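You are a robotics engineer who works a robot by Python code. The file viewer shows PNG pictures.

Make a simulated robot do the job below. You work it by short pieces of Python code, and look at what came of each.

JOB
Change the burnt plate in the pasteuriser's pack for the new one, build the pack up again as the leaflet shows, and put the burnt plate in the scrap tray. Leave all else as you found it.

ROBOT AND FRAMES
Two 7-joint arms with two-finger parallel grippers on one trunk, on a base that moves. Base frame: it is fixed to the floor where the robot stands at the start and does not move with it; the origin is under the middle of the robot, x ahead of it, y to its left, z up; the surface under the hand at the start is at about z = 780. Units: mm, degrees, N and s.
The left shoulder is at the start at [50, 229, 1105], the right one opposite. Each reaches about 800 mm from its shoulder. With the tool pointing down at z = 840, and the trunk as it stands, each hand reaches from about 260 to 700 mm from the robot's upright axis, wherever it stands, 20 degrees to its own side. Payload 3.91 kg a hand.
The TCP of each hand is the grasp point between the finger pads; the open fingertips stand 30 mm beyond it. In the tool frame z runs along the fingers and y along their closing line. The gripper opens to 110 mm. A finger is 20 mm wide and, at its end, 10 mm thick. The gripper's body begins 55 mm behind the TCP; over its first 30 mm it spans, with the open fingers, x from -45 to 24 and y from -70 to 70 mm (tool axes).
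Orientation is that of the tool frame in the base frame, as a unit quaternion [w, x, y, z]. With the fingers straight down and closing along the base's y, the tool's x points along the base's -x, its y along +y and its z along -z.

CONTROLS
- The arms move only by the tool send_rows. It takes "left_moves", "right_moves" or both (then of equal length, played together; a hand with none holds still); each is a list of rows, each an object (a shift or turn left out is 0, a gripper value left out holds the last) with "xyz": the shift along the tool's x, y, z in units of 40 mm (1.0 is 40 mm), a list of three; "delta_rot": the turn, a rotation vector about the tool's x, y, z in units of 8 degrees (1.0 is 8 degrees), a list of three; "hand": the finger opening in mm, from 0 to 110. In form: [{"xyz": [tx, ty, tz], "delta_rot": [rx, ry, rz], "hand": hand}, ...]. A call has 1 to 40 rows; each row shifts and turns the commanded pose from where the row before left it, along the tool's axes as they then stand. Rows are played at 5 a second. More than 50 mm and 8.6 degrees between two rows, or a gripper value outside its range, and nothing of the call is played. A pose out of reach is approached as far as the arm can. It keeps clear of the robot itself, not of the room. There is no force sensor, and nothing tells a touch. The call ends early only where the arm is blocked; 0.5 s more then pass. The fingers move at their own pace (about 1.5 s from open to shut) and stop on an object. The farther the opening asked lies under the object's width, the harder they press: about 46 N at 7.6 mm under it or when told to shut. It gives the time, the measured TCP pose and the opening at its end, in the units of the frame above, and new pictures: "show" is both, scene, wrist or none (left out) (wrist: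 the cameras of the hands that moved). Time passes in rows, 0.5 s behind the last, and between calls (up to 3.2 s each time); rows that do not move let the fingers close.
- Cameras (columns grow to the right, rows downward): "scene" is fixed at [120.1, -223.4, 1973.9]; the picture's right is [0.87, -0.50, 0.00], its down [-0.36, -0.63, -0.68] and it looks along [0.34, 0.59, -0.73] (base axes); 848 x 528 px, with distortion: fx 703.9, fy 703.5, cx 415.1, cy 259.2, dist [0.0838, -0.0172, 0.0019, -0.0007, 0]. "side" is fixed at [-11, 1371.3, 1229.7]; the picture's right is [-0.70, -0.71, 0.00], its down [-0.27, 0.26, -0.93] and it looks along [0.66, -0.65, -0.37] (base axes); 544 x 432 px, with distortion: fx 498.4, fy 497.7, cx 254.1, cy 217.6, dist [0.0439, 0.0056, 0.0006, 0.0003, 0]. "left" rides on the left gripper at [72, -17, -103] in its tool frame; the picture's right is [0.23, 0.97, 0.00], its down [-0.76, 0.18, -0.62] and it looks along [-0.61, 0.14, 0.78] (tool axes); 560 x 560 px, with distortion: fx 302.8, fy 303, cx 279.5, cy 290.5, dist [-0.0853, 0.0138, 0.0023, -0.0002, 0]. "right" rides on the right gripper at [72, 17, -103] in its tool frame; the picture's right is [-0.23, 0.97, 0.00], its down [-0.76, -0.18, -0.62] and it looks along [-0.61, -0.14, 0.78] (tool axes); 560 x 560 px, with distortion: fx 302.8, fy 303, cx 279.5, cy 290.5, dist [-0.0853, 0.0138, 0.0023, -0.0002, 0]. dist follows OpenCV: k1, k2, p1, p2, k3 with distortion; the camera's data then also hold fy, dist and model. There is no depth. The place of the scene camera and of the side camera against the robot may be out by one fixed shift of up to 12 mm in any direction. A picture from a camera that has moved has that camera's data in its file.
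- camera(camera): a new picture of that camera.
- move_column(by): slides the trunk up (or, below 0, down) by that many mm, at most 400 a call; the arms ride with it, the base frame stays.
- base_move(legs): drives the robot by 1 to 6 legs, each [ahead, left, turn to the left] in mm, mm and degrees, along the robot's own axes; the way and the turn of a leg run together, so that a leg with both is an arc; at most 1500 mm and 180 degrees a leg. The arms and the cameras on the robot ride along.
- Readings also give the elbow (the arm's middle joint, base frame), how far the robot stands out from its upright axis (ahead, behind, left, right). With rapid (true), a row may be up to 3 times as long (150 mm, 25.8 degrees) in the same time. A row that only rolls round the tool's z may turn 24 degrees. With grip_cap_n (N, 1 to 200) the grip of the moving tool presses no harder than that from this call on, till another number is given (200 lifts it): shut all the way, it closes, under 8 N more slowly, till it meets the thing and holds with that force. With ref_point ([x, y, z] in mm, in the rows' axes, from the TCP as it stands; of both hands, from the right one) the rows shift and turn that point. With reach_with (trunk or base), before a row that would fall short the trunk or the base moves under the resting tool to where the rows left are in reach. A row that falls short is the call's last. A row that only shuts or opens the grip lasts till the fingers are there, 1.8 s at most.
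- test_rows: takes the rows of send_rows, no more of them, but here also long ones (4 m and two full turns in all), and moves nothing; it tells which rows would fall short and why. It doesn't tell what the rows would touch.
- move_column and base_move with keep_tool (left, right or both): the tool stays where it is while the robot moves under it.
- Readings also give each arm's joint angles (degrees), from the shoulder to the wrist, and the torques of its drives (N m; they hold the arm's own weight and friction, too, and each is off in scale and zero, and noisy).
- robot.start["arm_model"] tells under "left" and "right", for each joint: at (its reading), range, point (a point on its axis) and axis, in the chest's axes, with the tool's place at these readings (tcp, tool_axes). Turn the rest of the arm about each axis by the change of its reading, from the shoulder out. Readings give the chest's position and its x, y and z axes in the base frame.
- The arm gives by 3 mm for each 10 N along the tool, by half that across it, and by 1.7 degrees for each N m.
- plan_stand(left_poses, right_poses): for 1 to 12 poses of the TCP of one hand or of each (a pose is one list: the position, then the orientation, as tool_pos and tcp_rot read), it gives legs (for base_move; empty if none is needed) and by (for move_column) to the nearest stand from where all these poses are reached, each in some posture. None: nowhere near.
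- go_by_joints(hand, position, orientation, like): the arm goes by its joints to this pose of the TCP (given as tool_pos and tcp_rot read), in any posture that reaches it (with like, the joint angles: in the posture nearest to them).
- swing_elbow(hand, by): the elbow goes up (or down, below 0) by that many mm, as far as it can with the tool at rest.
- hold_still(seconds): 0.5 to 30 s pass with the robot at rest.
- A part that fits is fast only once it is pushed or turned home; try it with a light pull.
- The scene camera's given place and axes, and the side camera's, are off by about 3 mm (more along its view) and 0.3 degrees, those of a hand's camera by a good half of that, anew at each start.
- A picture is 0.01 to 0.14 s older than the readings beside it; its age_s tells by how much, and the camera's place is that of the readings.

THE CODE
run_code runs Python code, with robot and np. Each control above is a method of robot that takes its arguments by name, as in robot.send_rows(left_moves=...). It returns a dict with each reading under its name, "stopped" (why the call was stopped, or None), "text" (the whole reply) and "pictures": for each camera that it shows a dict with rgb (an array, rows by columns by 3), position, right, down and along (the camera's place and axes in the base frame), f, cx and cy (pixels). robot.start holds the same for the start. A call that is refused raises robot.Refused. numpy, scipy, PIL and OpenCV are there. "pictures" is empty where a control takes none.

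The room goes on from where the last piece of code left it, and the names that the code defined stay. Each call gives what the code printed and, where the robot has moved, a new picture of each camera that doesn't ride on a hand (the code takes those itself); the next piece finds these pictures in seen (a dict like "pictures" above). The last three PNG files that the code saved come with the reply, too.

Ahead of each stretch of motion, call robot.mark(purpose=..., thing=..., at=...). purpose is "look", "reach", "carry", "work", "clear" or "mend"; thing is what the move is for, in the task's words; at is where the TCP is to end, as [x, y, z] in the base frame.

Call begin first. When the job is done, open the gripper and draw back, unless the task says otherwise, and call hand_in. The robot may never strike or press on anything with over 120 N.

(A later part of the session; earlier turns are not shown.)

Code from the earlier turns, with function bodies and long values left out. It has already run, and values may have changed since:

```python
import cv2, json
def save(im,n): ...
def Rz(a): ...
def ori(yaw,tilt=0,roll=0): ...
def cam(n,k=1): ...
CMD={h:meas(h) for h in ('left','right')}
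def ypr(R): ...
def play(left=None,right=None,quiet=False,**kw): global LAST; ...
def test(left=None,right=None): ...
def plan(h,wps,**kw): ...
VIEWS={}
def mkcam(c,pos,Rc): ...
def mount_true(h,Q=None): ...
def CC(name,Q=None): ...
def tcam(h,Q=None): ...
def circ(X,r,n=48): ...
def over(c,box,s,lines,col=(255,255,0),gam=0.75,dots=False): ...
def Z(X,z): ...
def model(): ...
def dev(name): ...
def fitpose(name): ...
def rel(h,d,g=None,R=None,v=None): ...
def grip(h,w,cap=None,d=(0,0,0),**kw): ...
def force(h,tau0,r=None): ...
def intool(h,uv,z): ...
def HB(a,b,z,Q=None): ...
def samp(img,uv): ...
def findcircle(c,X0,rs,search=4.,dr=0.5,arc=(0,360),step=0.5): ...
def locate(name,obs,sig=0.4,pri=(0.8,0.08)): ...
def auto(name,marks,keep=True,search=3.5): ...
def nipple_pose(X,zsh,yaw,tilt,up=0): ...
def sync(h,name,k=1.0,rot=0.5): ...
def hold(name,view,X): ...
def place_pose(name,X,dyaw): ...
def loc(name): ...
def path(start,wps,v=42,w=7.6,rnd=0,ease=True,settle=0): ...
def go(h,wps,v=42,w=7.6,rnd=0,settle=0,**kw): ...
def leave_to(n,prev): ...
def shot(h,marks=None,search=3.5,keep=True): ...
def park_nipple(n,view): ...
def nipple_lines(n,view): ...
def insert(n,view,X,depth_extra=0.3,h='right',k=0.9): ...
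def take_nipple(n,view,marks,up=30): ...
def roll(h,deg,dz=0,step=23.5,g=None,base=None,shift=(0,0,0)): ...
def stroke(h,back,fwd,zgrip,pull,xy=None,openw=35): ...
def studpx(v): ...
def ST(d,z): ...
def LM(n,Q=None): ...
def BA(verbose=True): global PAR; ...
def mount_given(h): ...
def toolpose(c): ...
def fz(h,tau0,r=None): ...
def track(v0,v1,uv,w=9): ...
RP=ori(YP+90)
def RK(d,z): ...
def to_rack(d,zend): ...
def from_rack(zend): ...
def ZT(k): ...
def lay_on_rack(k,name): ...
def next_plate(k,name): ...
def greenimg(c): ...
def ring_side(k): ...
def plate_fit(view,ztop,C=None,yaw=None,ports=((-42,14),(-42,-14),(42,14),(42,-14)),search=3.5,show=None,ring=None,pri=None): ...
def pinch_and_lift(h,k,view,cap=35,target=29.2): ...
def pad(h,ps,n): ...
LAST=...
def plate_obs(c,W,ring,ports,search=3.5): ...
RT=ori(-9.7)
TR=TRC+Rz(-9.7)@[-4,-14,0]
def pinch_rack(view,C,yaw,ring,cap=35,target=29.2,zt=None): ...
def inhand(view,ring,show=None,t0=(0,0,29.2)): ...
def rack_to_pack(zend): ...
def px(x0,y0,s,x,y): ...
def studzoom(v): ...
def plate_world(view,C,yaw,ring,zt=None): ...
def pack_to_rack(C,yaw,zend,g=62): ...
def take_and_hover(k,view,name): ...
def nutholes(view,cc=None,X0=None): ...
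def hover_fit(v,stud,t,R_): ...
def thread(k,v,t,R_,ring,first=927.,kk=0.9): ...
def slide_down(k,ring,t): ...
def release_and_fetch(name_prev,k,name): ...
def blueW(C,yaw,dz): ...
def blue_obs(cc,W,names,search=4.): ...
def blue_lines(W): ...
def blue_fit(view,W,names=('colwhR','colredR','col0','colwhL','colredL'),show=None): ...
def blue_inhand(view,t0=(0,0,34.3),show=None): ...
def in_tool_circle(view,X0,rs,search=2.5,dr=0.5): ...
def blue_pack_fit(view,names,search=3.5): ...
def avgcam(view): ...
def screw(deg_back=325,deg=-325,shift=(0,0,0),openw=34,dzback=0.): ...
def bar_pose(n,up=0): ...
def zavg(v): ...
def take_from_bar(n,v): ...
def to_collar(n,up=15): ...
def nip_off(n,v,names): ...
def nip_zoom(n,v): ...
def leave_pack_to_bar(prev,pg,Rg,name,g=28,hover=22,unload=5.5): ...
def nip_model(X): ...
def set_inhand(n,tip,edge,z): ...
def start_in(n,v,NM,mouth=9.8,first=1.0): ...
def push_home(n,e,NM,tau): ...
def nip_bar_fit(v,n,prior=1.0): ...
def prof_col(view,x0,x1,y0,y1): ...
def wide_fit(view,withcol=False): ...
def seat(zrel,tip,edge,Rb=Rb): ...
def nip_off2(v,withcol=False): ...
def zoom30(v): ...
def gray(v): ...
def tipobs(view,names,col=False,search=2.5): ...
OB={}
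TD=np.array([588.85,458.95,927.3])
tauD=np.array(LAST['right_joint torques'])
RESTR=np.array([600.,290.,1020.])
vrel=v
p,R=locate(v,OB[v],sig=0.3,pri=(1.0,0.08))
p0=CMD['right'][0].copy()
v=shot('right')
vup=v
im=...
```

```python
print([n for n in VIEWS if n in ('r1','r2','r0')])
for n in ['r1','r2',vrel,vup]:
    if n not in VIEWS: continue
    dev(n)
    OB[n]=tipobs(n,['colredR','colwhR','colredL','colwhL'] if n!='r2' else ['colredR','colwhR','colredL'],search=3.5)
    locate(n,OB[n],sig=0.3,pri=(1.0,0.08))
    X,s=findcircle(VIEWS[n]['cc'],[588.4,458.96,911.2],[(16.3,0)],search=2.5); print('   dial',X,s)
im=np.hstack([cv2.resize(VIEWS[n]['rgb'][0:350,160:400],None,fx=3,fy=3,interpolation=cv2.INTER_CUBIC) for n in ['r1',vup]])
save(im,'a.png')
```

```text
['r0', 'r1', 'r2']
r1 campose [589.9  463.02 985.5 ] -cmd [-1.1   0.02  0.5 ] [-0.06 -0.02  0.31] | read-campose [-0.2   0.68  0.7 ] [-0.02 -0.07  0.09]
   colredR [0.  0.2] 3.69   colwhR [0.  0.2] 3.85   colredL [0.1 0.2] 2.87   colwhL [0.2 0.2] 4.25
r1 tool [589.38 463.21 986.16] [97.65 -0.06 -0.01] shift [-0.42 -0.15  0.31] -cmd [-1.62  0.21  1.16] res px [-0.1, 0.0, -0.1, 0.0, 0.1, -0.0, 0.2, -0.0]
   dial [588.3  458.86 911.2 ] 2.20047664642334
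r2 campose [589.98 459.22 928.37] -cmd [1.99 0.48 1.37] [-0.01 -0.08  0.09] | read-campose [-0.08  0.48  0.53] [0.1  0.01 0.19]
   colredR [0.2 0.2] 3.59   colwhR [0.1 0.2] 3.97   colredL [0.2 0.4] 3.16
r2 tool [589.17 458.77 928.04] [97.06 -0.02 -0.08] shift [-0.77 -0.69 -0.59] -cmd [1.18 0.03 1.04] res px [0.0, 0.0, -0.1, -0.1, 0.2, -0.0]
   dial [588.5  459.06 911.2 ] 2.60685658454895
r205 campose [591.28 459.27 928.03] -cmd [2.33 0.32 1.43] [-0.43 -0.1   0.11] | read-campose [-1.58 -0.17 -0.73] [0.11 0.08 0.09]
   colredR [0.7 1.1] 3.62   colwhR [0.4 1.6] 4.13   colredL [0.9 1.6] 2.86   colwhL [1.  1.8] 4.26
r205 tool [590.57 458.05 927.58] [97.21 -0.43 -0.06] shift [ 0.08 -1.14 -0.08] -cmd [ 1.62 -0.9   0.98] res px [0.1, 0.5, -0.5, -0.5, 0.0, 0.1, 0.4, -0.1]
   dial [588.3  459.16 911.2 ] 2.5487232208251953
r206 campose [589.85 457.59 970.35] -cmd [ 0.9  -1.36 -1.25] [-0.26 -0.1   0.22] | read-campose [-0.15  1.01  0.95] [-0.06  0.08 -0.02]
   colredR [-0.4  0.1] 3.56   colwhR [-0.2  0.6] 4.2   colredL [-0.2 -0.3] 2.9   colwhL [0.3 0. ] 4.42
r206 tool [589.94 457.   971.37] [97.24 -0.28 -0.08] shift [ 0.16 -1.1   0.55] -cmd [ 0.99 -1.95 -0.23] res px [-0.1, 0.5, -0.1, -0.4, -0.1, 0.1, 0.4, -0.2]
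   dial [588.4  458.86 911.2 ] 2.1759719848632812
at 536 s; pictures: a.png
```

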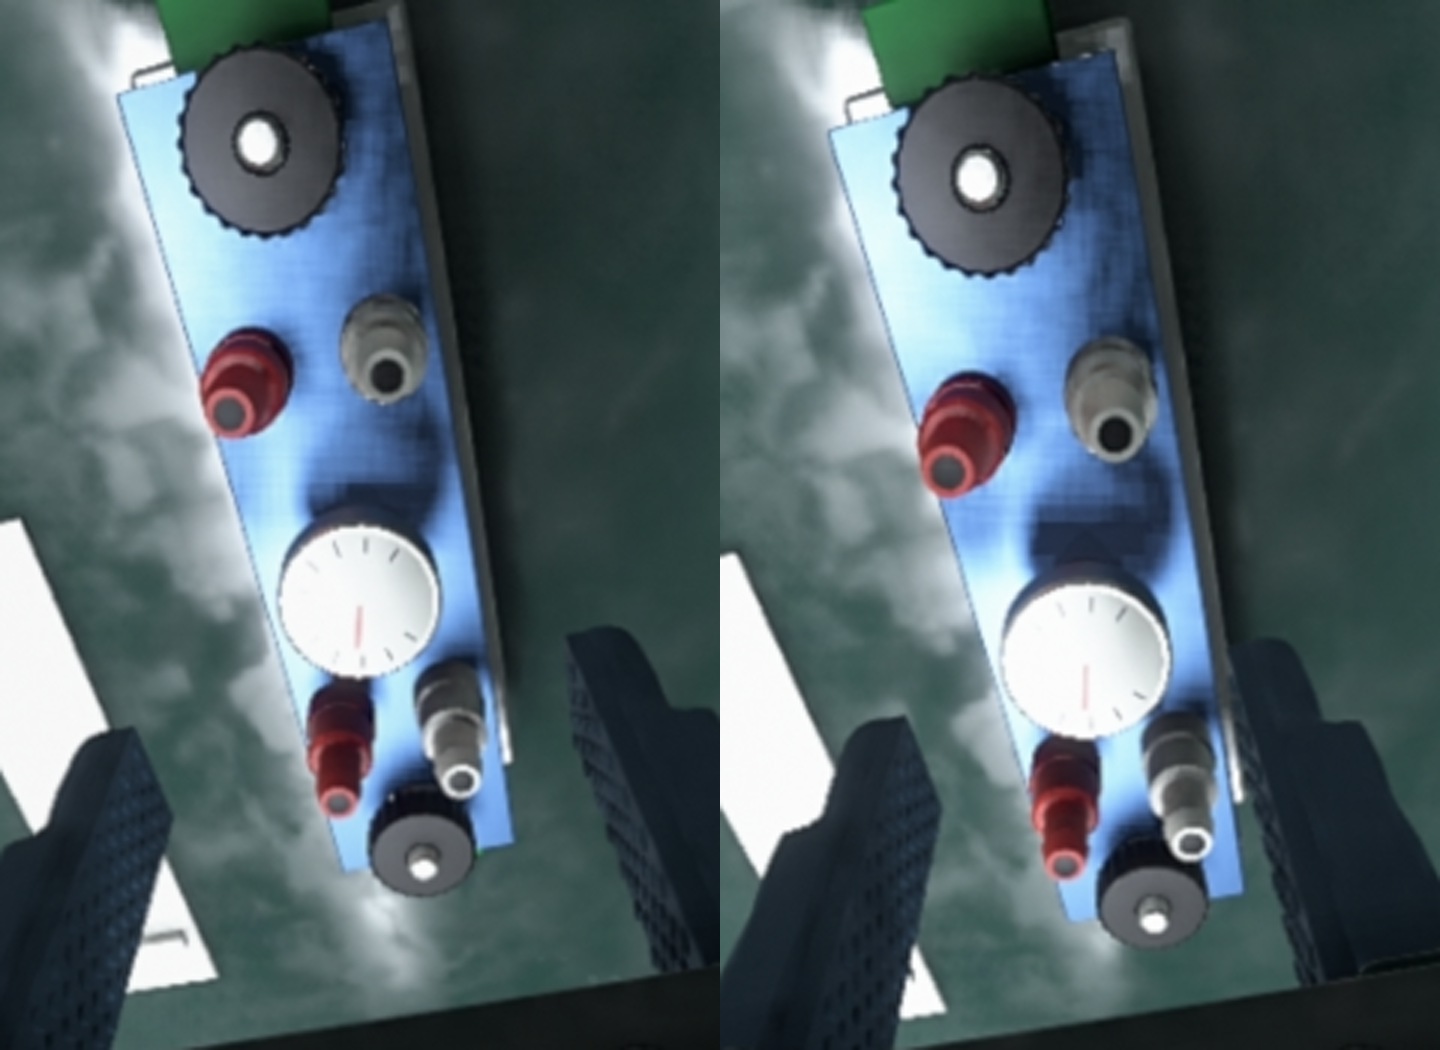

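```python
RESTR=np.array([640.,290.,1020.])
robot.mark(purpose='clear',thing='dial thermometer',at=[float(a) for a in RESTR])
p0=CMD['right'][0].copy()
ps=plan('right',[(p0+[6,-20,32],RP,60),(RESTR,ori(60),80)],v=42,w=7.6,rnd=20)
print(test(right=ps))
play(right=ps)
vl=shot('left'); dev(vl)
print(TR,ypr(RT))
save(VIEWS[vl]['rgb'],'a.png')
s=cam('side',2); save(over(s,(40,180,260,400),5,[]),'b.png')
```

```text
right 8 every row is in reach
None
right t 538.6 pos [ 640.1  289.  1019.8] ypr [60.   -0.14  0.21] err [ 0.1 -1.  -0.2] [-0.02, 0.26, 0.0] grip 80.5 
   q [95.3, 57.0, -73.7, 127.8, 105.6, -104.4, 37.2] tau [11.85, -0.12, 6.21, -1.07, 0.16, 0.02, -0.07] elb [657.6, -1.0, 1131.0]
l207 campose [577.73 993.78 924.88] -cmd [-2.48  0.37 -0.12] [ 0.3  -0.12 -0.08] | read-campose [2.57 1.02 0.22] [-0.19 -0.01  0.03]
[607.7  999.87   0.  ] [-9.7 -0.   0. ]
at 539 s; pictures: scene, side, a.png, b.png
```

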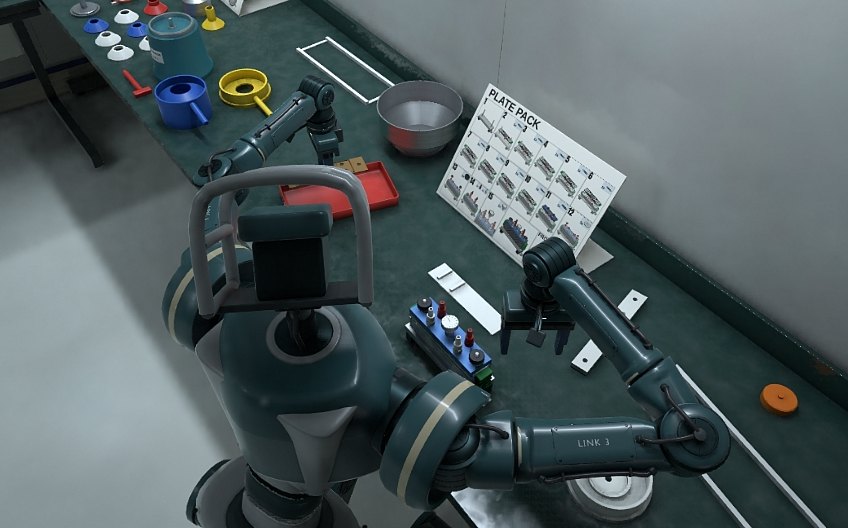

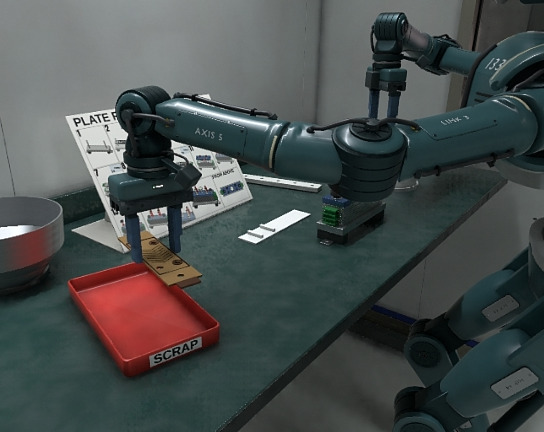

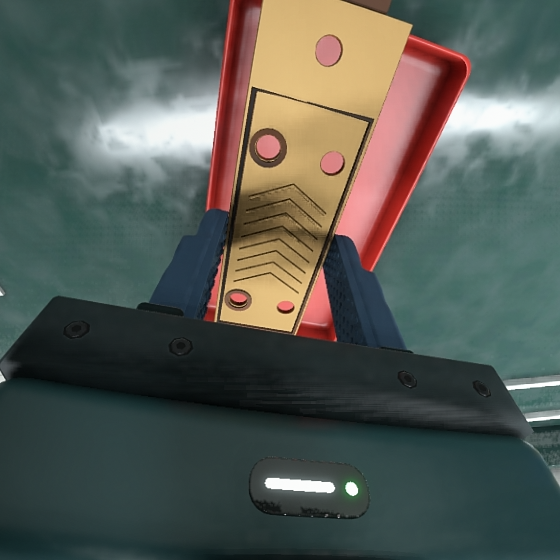

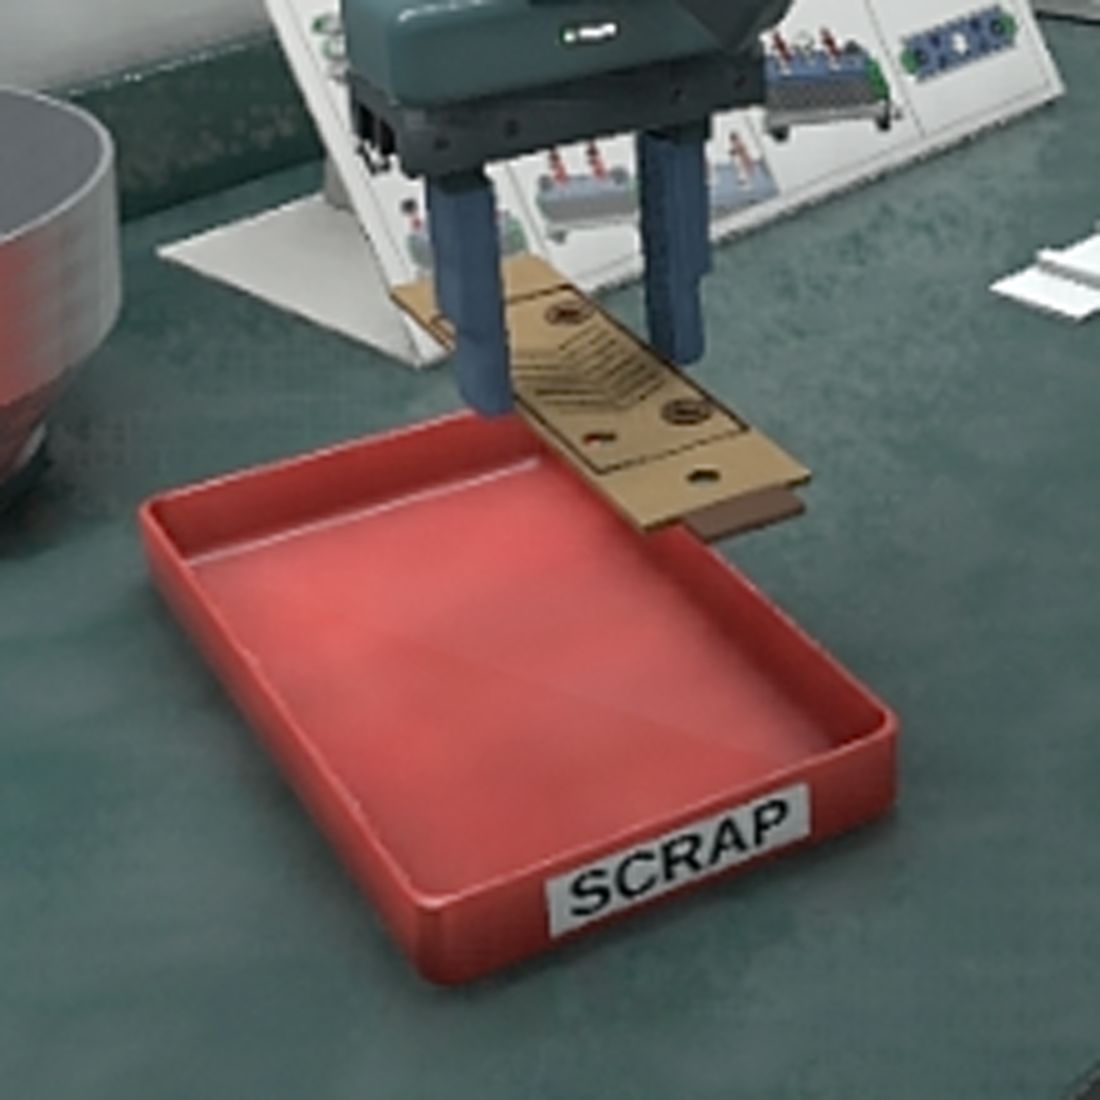

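```python
ex=Rz(-9.7)@np.array([1,0,0.]); ey=Rz(-9.7)@np.array([0,1,0.])
def rect(C,a0,a1,b0,b1,z): return np.array([Z(C+ex*a+ey*b,z) for a,b in [(a0,b0),(a1,b0),(a1,b1),(a0,b1),(a0,b0)]])
def dens(L,n=12): return np.vstack([np.linspace(L[i],L[i+1],n) for i in range(len(L)-1)])
TC=np.array([614,1013,0.])
rim=dens(rect(TC,-133.5,133.5,-74,74,806))
pl=toolpose(VIEWS[vl])[0]
plate=dens(rect(pl,-100,100,-26,26,pl[2]-29))
foot=dens(rect(TR,-115,100,-26,26,786))
cl=CC(vl); sd=CC(cam('side',2)); sc=CC(cam('scene',2))
save(over(cl,(150,0,500,360),3,[rim,plate]),'a.png')
save(over(sd,(40,180,260,400),5,[rim,plate,foot]),'b.png')
save(over(sc,(260,120,420,240),6,[rim,plate,foot]),'c.png')
print(intool('left',(412,26),29),intool('left',(263,0),29))
```

```text
[94.7  25.96 29.  ] [ 88.96 -25.64  29.  ]
at 539 s; pictures: a.png, b.png, c.png
```

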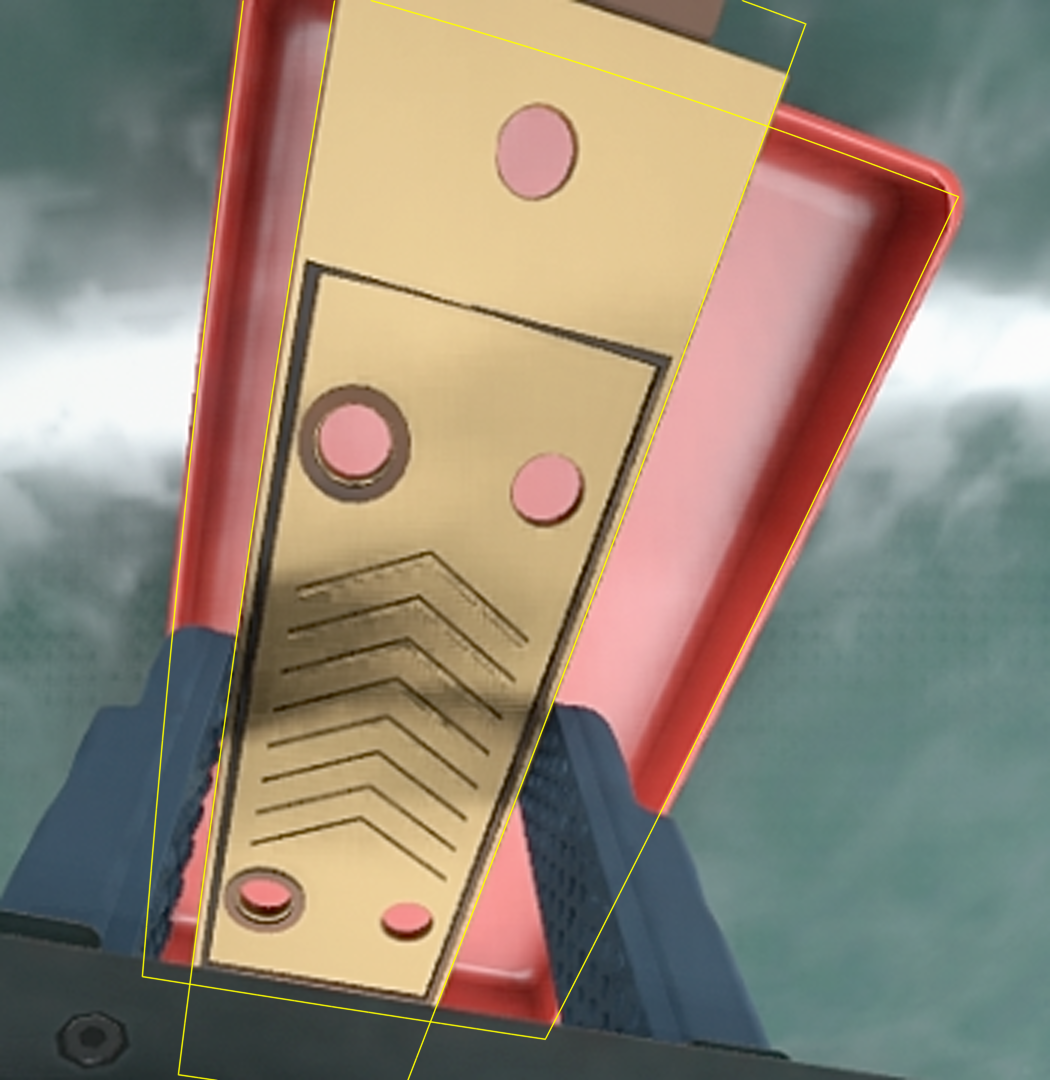

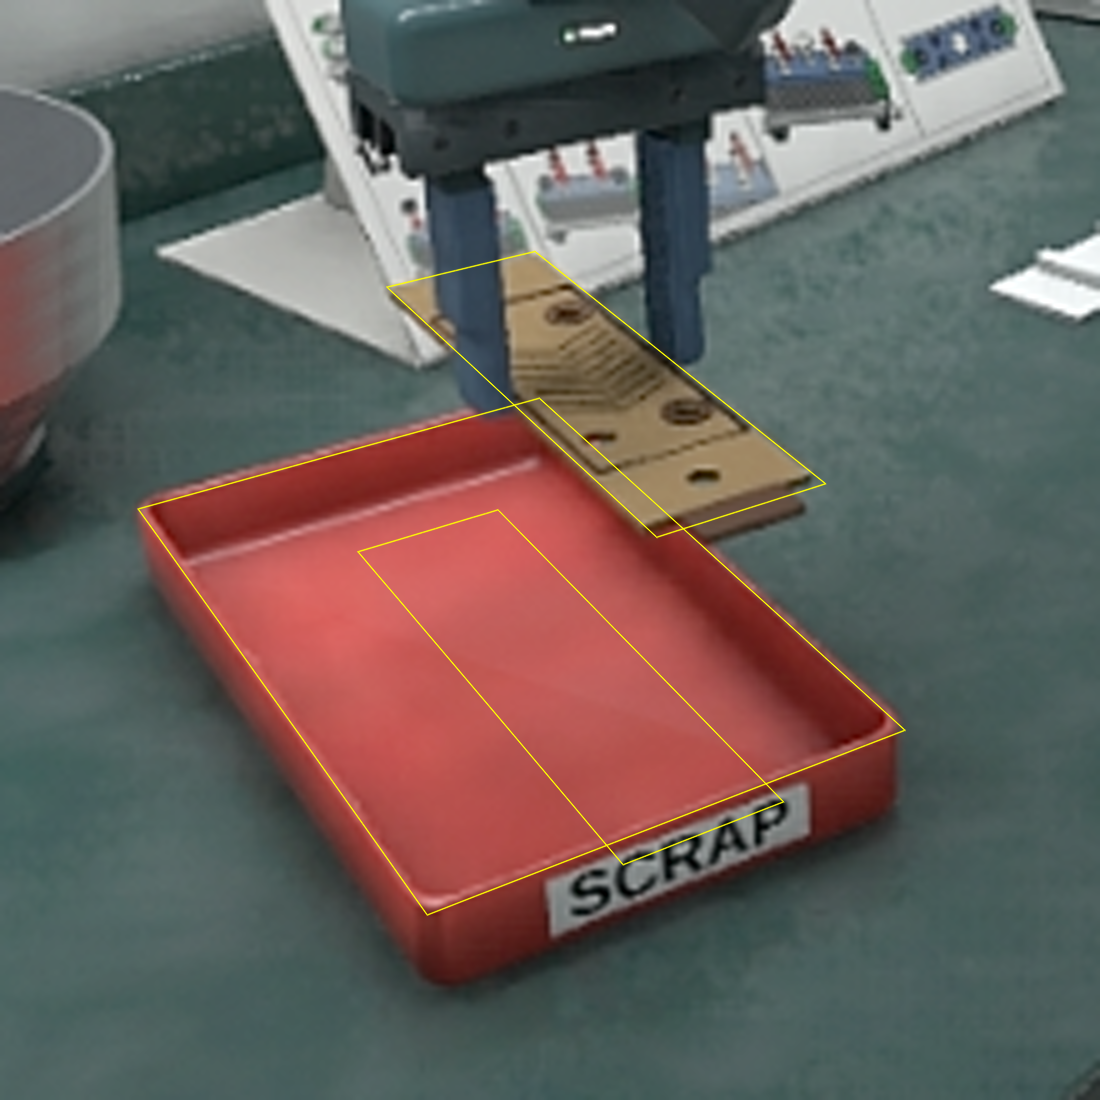

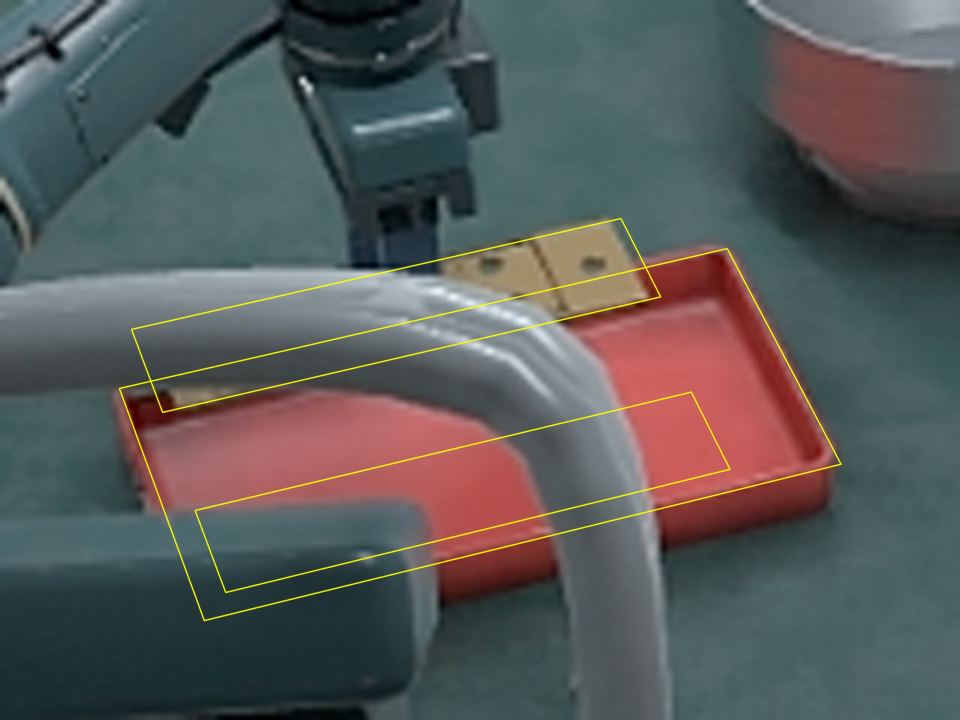

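```python
TR2=TR+7*ex+5*ey
ps=plan('left',[(Z(TR2,865),RT),(Z(TR2,813),RT,None,15)],v=35,rnd=15)
print(TR2,test(left=ps))
print(LAST['text'])
```

```text
left 7 every row is in reach
[ 615.44 1003.62    0.  ] None
time: 538.6
left_tool_pos: [580.3, 994.8, 925.1]
left_tcp_rot: [0.001, 0.085, 0.996, 0.001]
left_grip_width: 51.2
left_joint angles: [78.5, 48.2, -63.4, 52.4, 72.7, -99.1, -32.6]
left_joint torques: [15.66, 3.36, 5.9, 2.3, 0.03, -0.07, 0.04]
left_elbow: [314.4, 860.9, 1073.1]
right_tool_pos: [640.1, 289.0, 1019.8]
right_tcp_rot: [-0.002, -0.5, 0.866, 0.001]
right_grip_width: 80.5
right_joint angles: [95.3, 57.0, -73.7, 127.8, 105.6, -104.4, 37.2]
right_joint torques: [11.85, -0.12, 6.21, -1.07, 0.16, 0.02, -0.07]
right_elbow: [657.6, -1.0, 1131.0]
right joints allow a turn about the tool's z of: [140.0, -210.0]
trunk travel left (down, up): [-325.0, 178.0]
robot x, y, heading: [248.2, 340.7, 23.6]
stands out: [616.0, 295.0, 522.0, 542.0]
chest position: [250.5, 341.9, 1107.0]
chest axes: [[0.9139, 0.4059, 0.0], [-0.4059, 0.9139, -0.0001], [0.0, 0.0001, 1.0]]
at 539 s; pictures: scene, side
```

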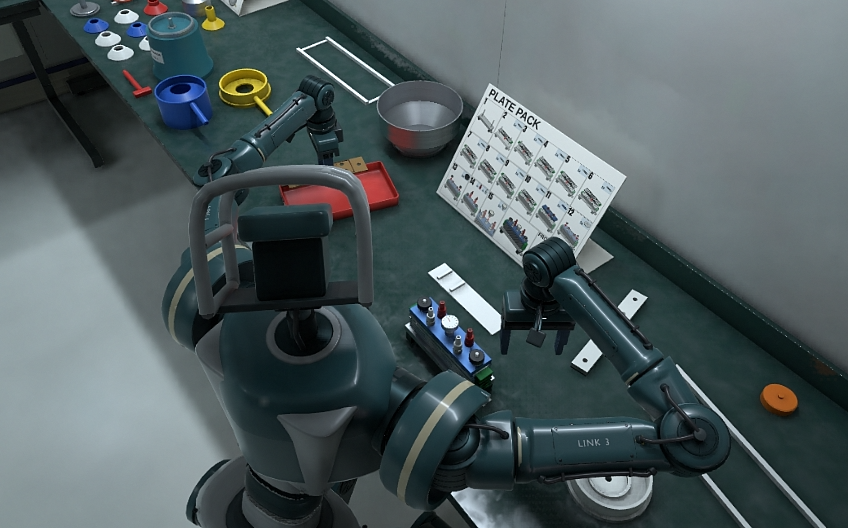

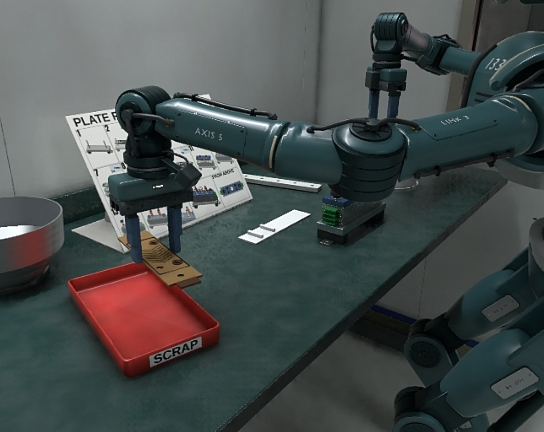

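```python
robot.mark(purpose='carry',thing='burnt plate',at=[float(TR2[0]),float(TR2[1]),815.])
go('left',[(Z(TR2,865),RT),(Z(TR2,821),RT,None,15)],v=32,rnd=15,settle=1)
tauL=np.array(LAST['left_joint torques'])
vl=shot('left'); dev(vl)
save(VIEWS[vl]['rgb'],'a.png')
s=cam('side',2); save(over(s,(40,180,260,400),5,[]),'b.png')
```

```text
left t 540.7 pos [ 615.9 1003.4  820.2] ypr [-9.76  0.1   0.12] err [ 0.46 -0.22 -0.8 ] [0.1, -0.12, -0.06] grip 51.2 
   q [74.2, 33.2, -63.8, 24.9, 68.8, -85.0, -44.0] tau [16.71, 2.7, 3.54, 2.21, 0.02, 0.01, -0.02] elb [378.8, 819.7, 1042.4]
l208 campose [ 614.4  1003.08  819.96] -cmd [-1.04 -0.54 -1.04] [ 0.25 -0.1  -0.01] | read-campose [1.5  0.32 0.24] [-0.14 -0.02 -0.04]
at 541 s; pictures: scene, side, a.png, b.png
```

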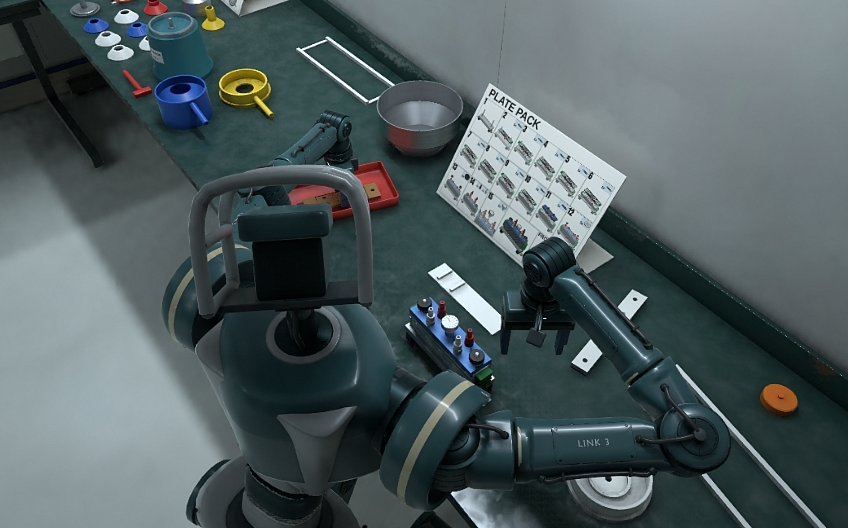

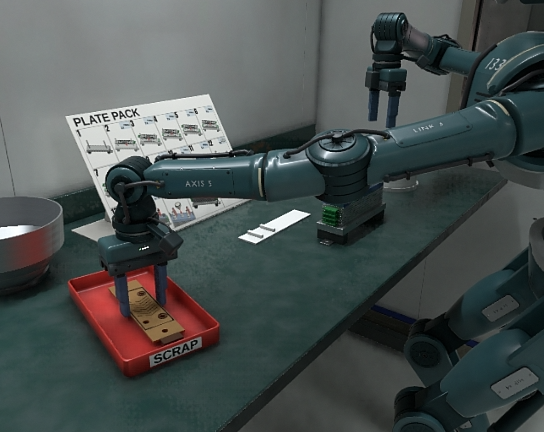

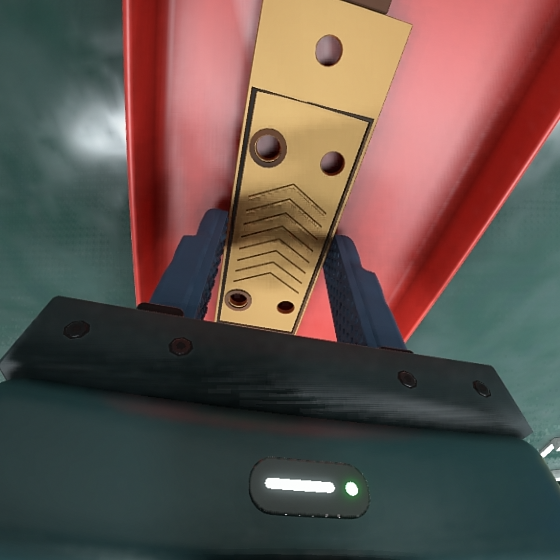

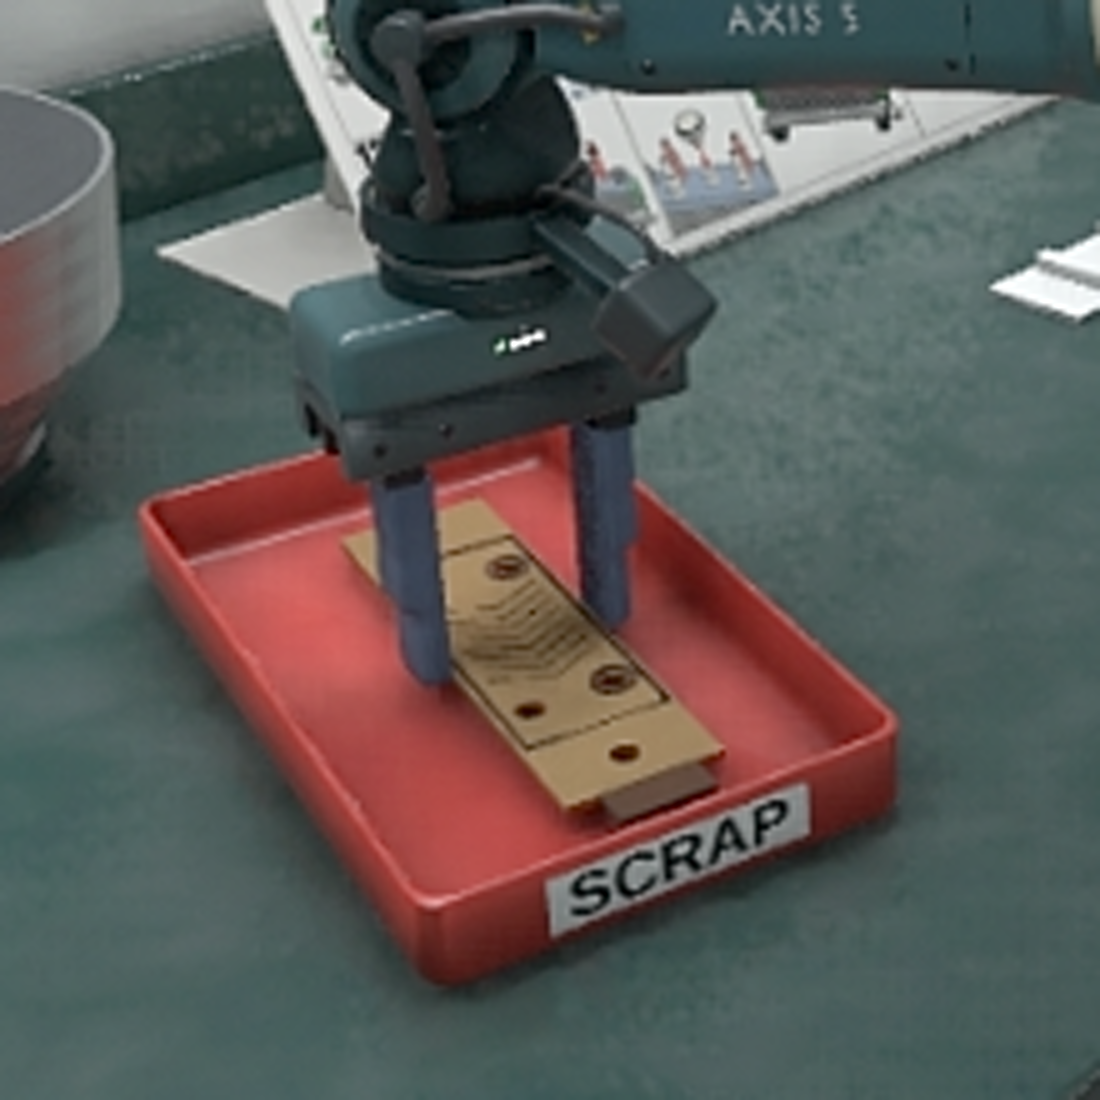

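```python
go('left',[(Z(TR2,815),RT,None,3)],v=3,settle=0)
print('F',force('left',tauL))
vl=shot('left'); dev(vl)
s=cam('side',2); save(over(s,(90,260,210,370),8,[]),'b.png')
```

```text
left t 541.5 pos [ 615.4 1004.5  814.7] ypr [-9.76 -0.01  0.11] err [-0.04  0.88 -0.3 ] [0.11, -0.01, -0.06] grip 51.2 
   q [73.9, 32.6, -63.7, 23.8, 68.7, -84.4, -44.6] tau [17.31, 3.29, 3.31, 2.04, 0.06, -0.12, 0.05] elb [382.1, 817.2, 1040.1]
F [-1.08  0.07  1.48]
l209 campose [ 614.14 1004.03  814.71] -cmd [-1.3   0.41 -0.29] [ 0.25 -0.06 -0.06] | read-campose [ 1.26  0.47 -0.01] [-0.14  0.05  0.01]
at 541 s; pictures: scene, side, b.png
```

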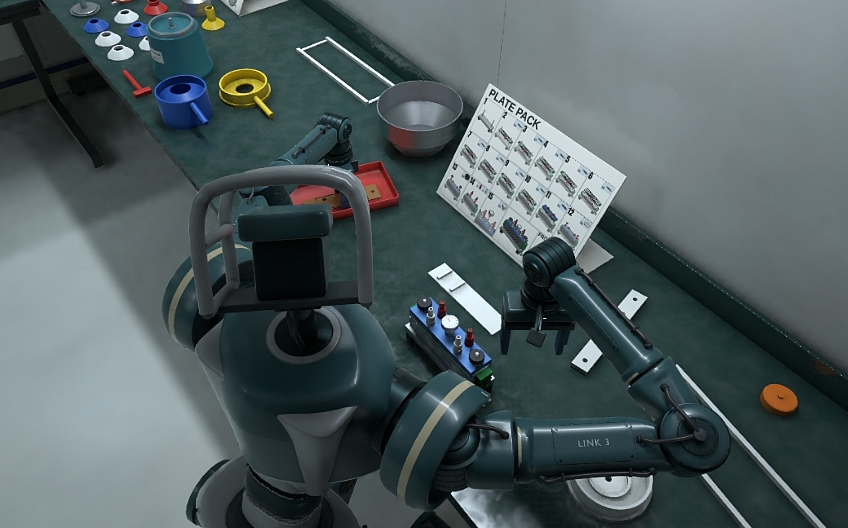

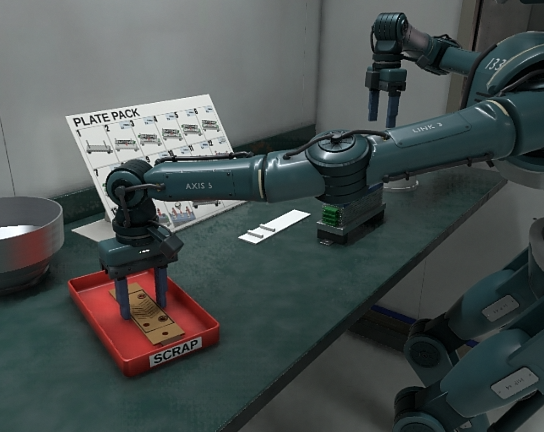

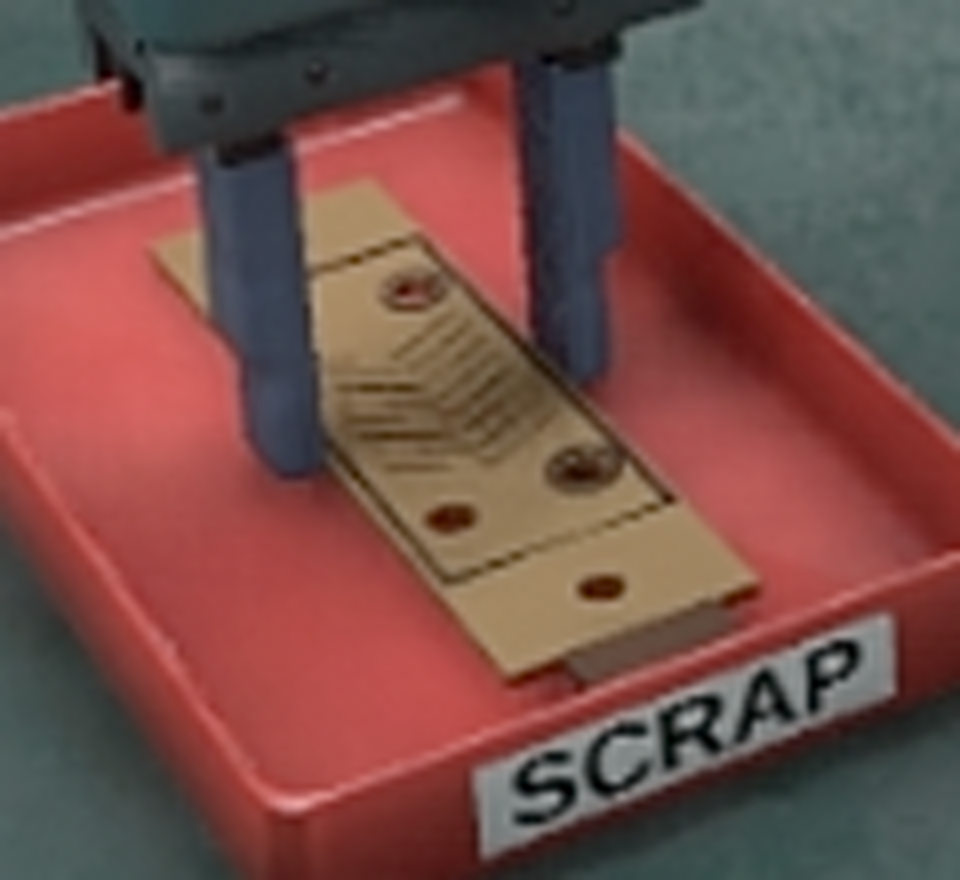

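```python
go('left',[(Z(TR2,812.5),RT,None,3)],v=3,settle=0)
print('F',force('left',tauL))
vl=shot('left'); dev(vl)
im=np.hstack([cv2.resize(VIEWS[n]['rgb'][0:340,120:460],None,fx=2.5,fy=2.5,interpolation=cv2.INTER_CUBIC) for n in ['l209',vl]])
save(im,'a.png')
```

```text
left t 541.9 pos [ 615.3 1004.5  814.6] ypr [-9.76 -0.01  0.11] err [-0.14  0.88  2.1 ] [0.11, -0.01, -0.06] grip 51.2 
   q [73.9, 32.5, -63.7, 23.4, 68.7, -84.3, -44.8] tau [14.84, 2.54, 3.07, 1.84, 0.08, -0.07, 0.0] elb [380.7, 818.0, 1042.2]
F [-0.38 -0.29 -3.17]
l210 campose [ 614.02 1003.95  814.6 ] -cmd [-1.42  0.33  2.1 ] [ 0.21 -0.05 -0.06] | read-campose [1.28 0.55 0.  ] [-0.09  0.05  0.01]
at 542 s; pictures: scene, side, a.png
```

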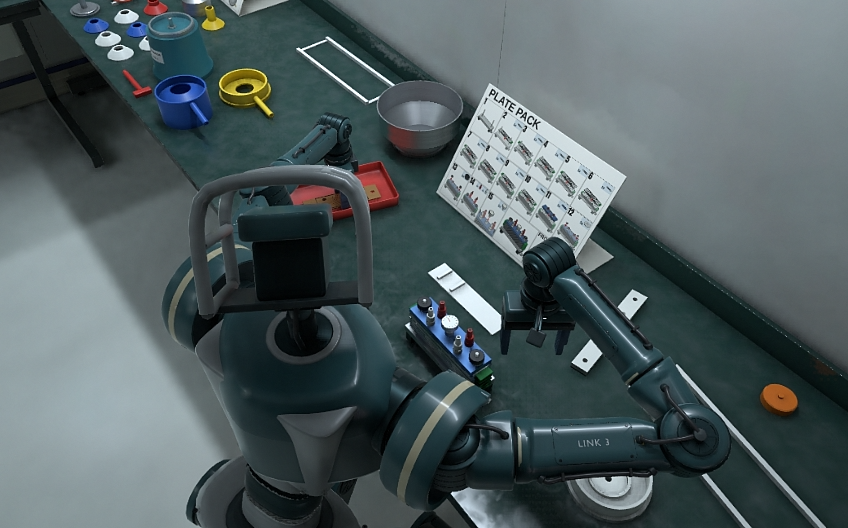

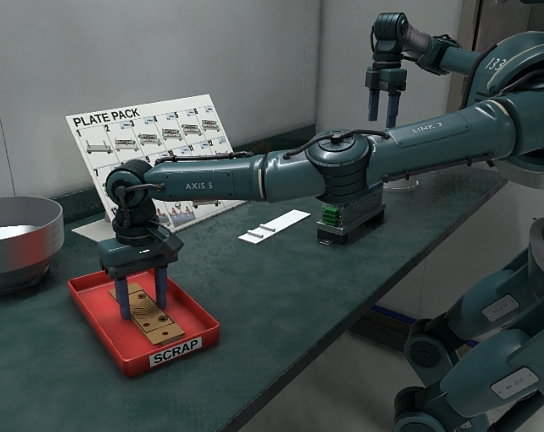

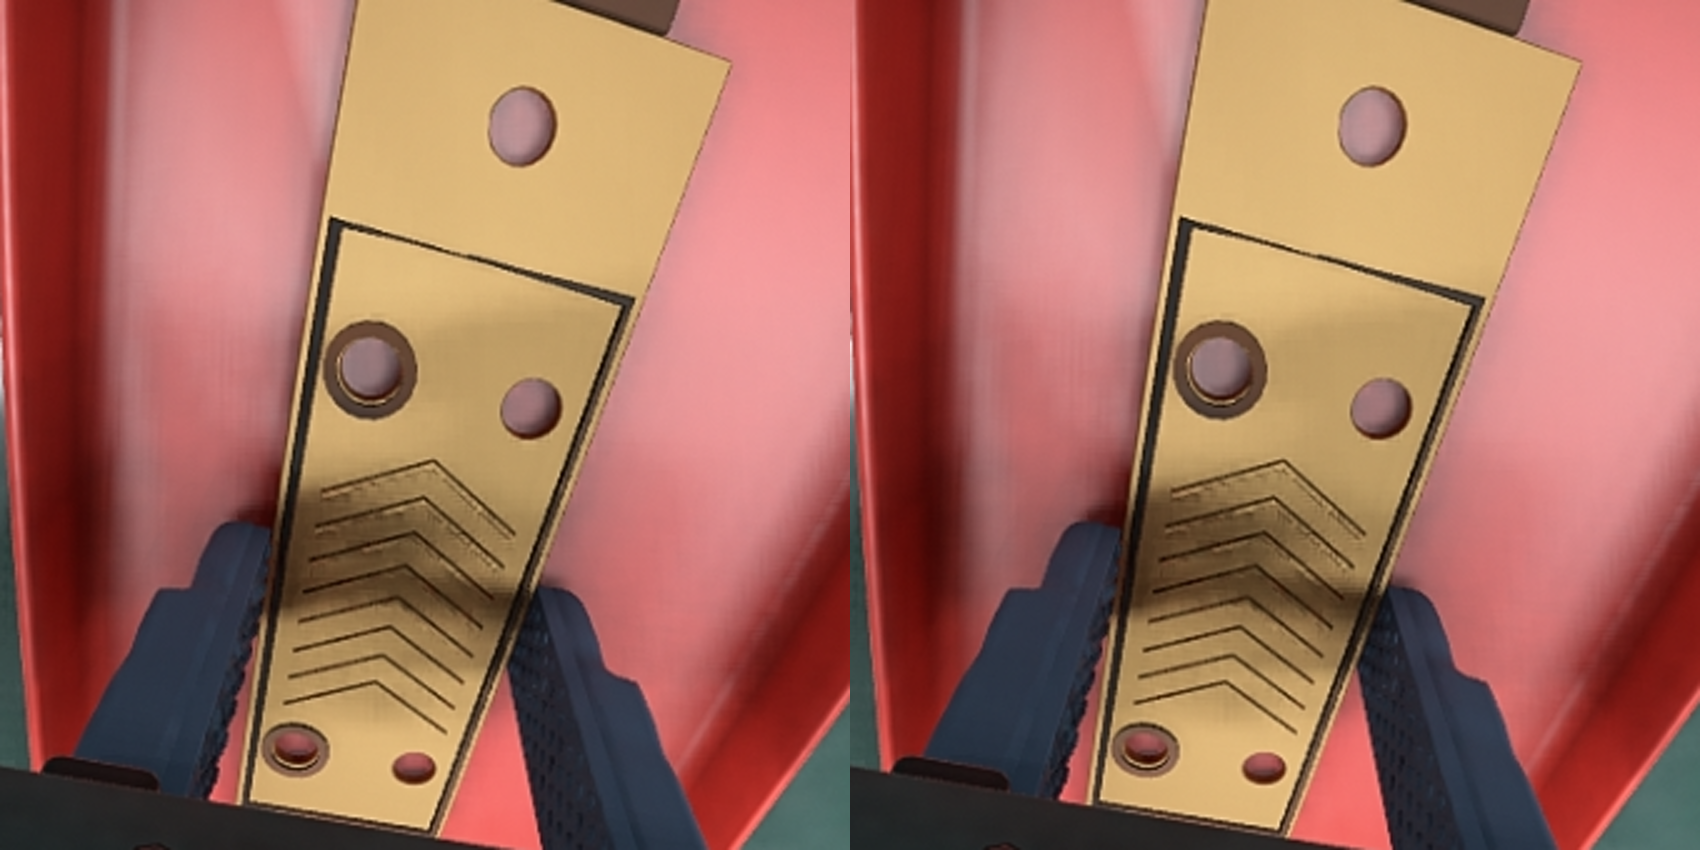

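```python
RESTL=np.array([540.,860.,1010.])
robot.mark(purpose='clear',thing='burnt plate',at=[float(a) for a in RESTL])
grip('left',64,d=(0,0,2.6))
p0=CMD['left'][0].copy()
ps=plan('left',[(p0+[0,0,50],RT,64,22),(p0+[-20,-35,140],RT,80),(RESTL,ori(5),80)],v=40,w=7.6,rnd=15)
print(test(left=ps))
play(left=ps[:4])
vl=shot('left')
play(left=ps[4:])
save(VIEWS[vl]['rgb'],'a.png')
s=cam('side',2); save(over(s,(40,180,260,400),5,[]),'b.png')
```

```text
left t 542.6 pos [ 616.2 1004.3  816.1] ypr [-9.76 -0.01  0.11] err [0.76 0.68 1.  ] [0.11, -0.01, -0.06] grip 63.9 
   q [74.3, 32.1, -63.7, 22.7, 68.6, -84.4, -45.1] tau [16.27, 3.67, 3.32, 2.76, 0.03, 0.0, 0.06] elb [384.2, 817.2, 1046.2]
left 10 every row is in reach
None
left t 544.6 pos [601.3 976.3 904.7] ypr [-9.76 -0.01  0.11] err [1.38 1.09 1.39] [0.11, -0.01, -0.06] grip 71.1 
   q [77.0, 44.8, -63.6, 51.4, 71.9, -97.2, -30.4] tau [16.24, 2.9, 5.53, 2.03, -0.02, -0.02, -0.01] elb [329.8, 855.6, 1062.8]
left t 546.4 pos [ 539.6  860.5 1011.8] ypr [ 5.16  0.11 -0.01] err [-0.4  0.5  1.8] [0.0, -0.11, 0.16] grip 80.0 
   q [84.5, 59.8, -66.8, 92.3, 87.8, -108.5, 12.8] tau [13.09, 1.54, 7.03, 0.56, 0.15, -0.12, -0.02] elb [254.4, 877.9, 1106.2]
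at 546 s; pictures: scene, side, a.png, b.png
```

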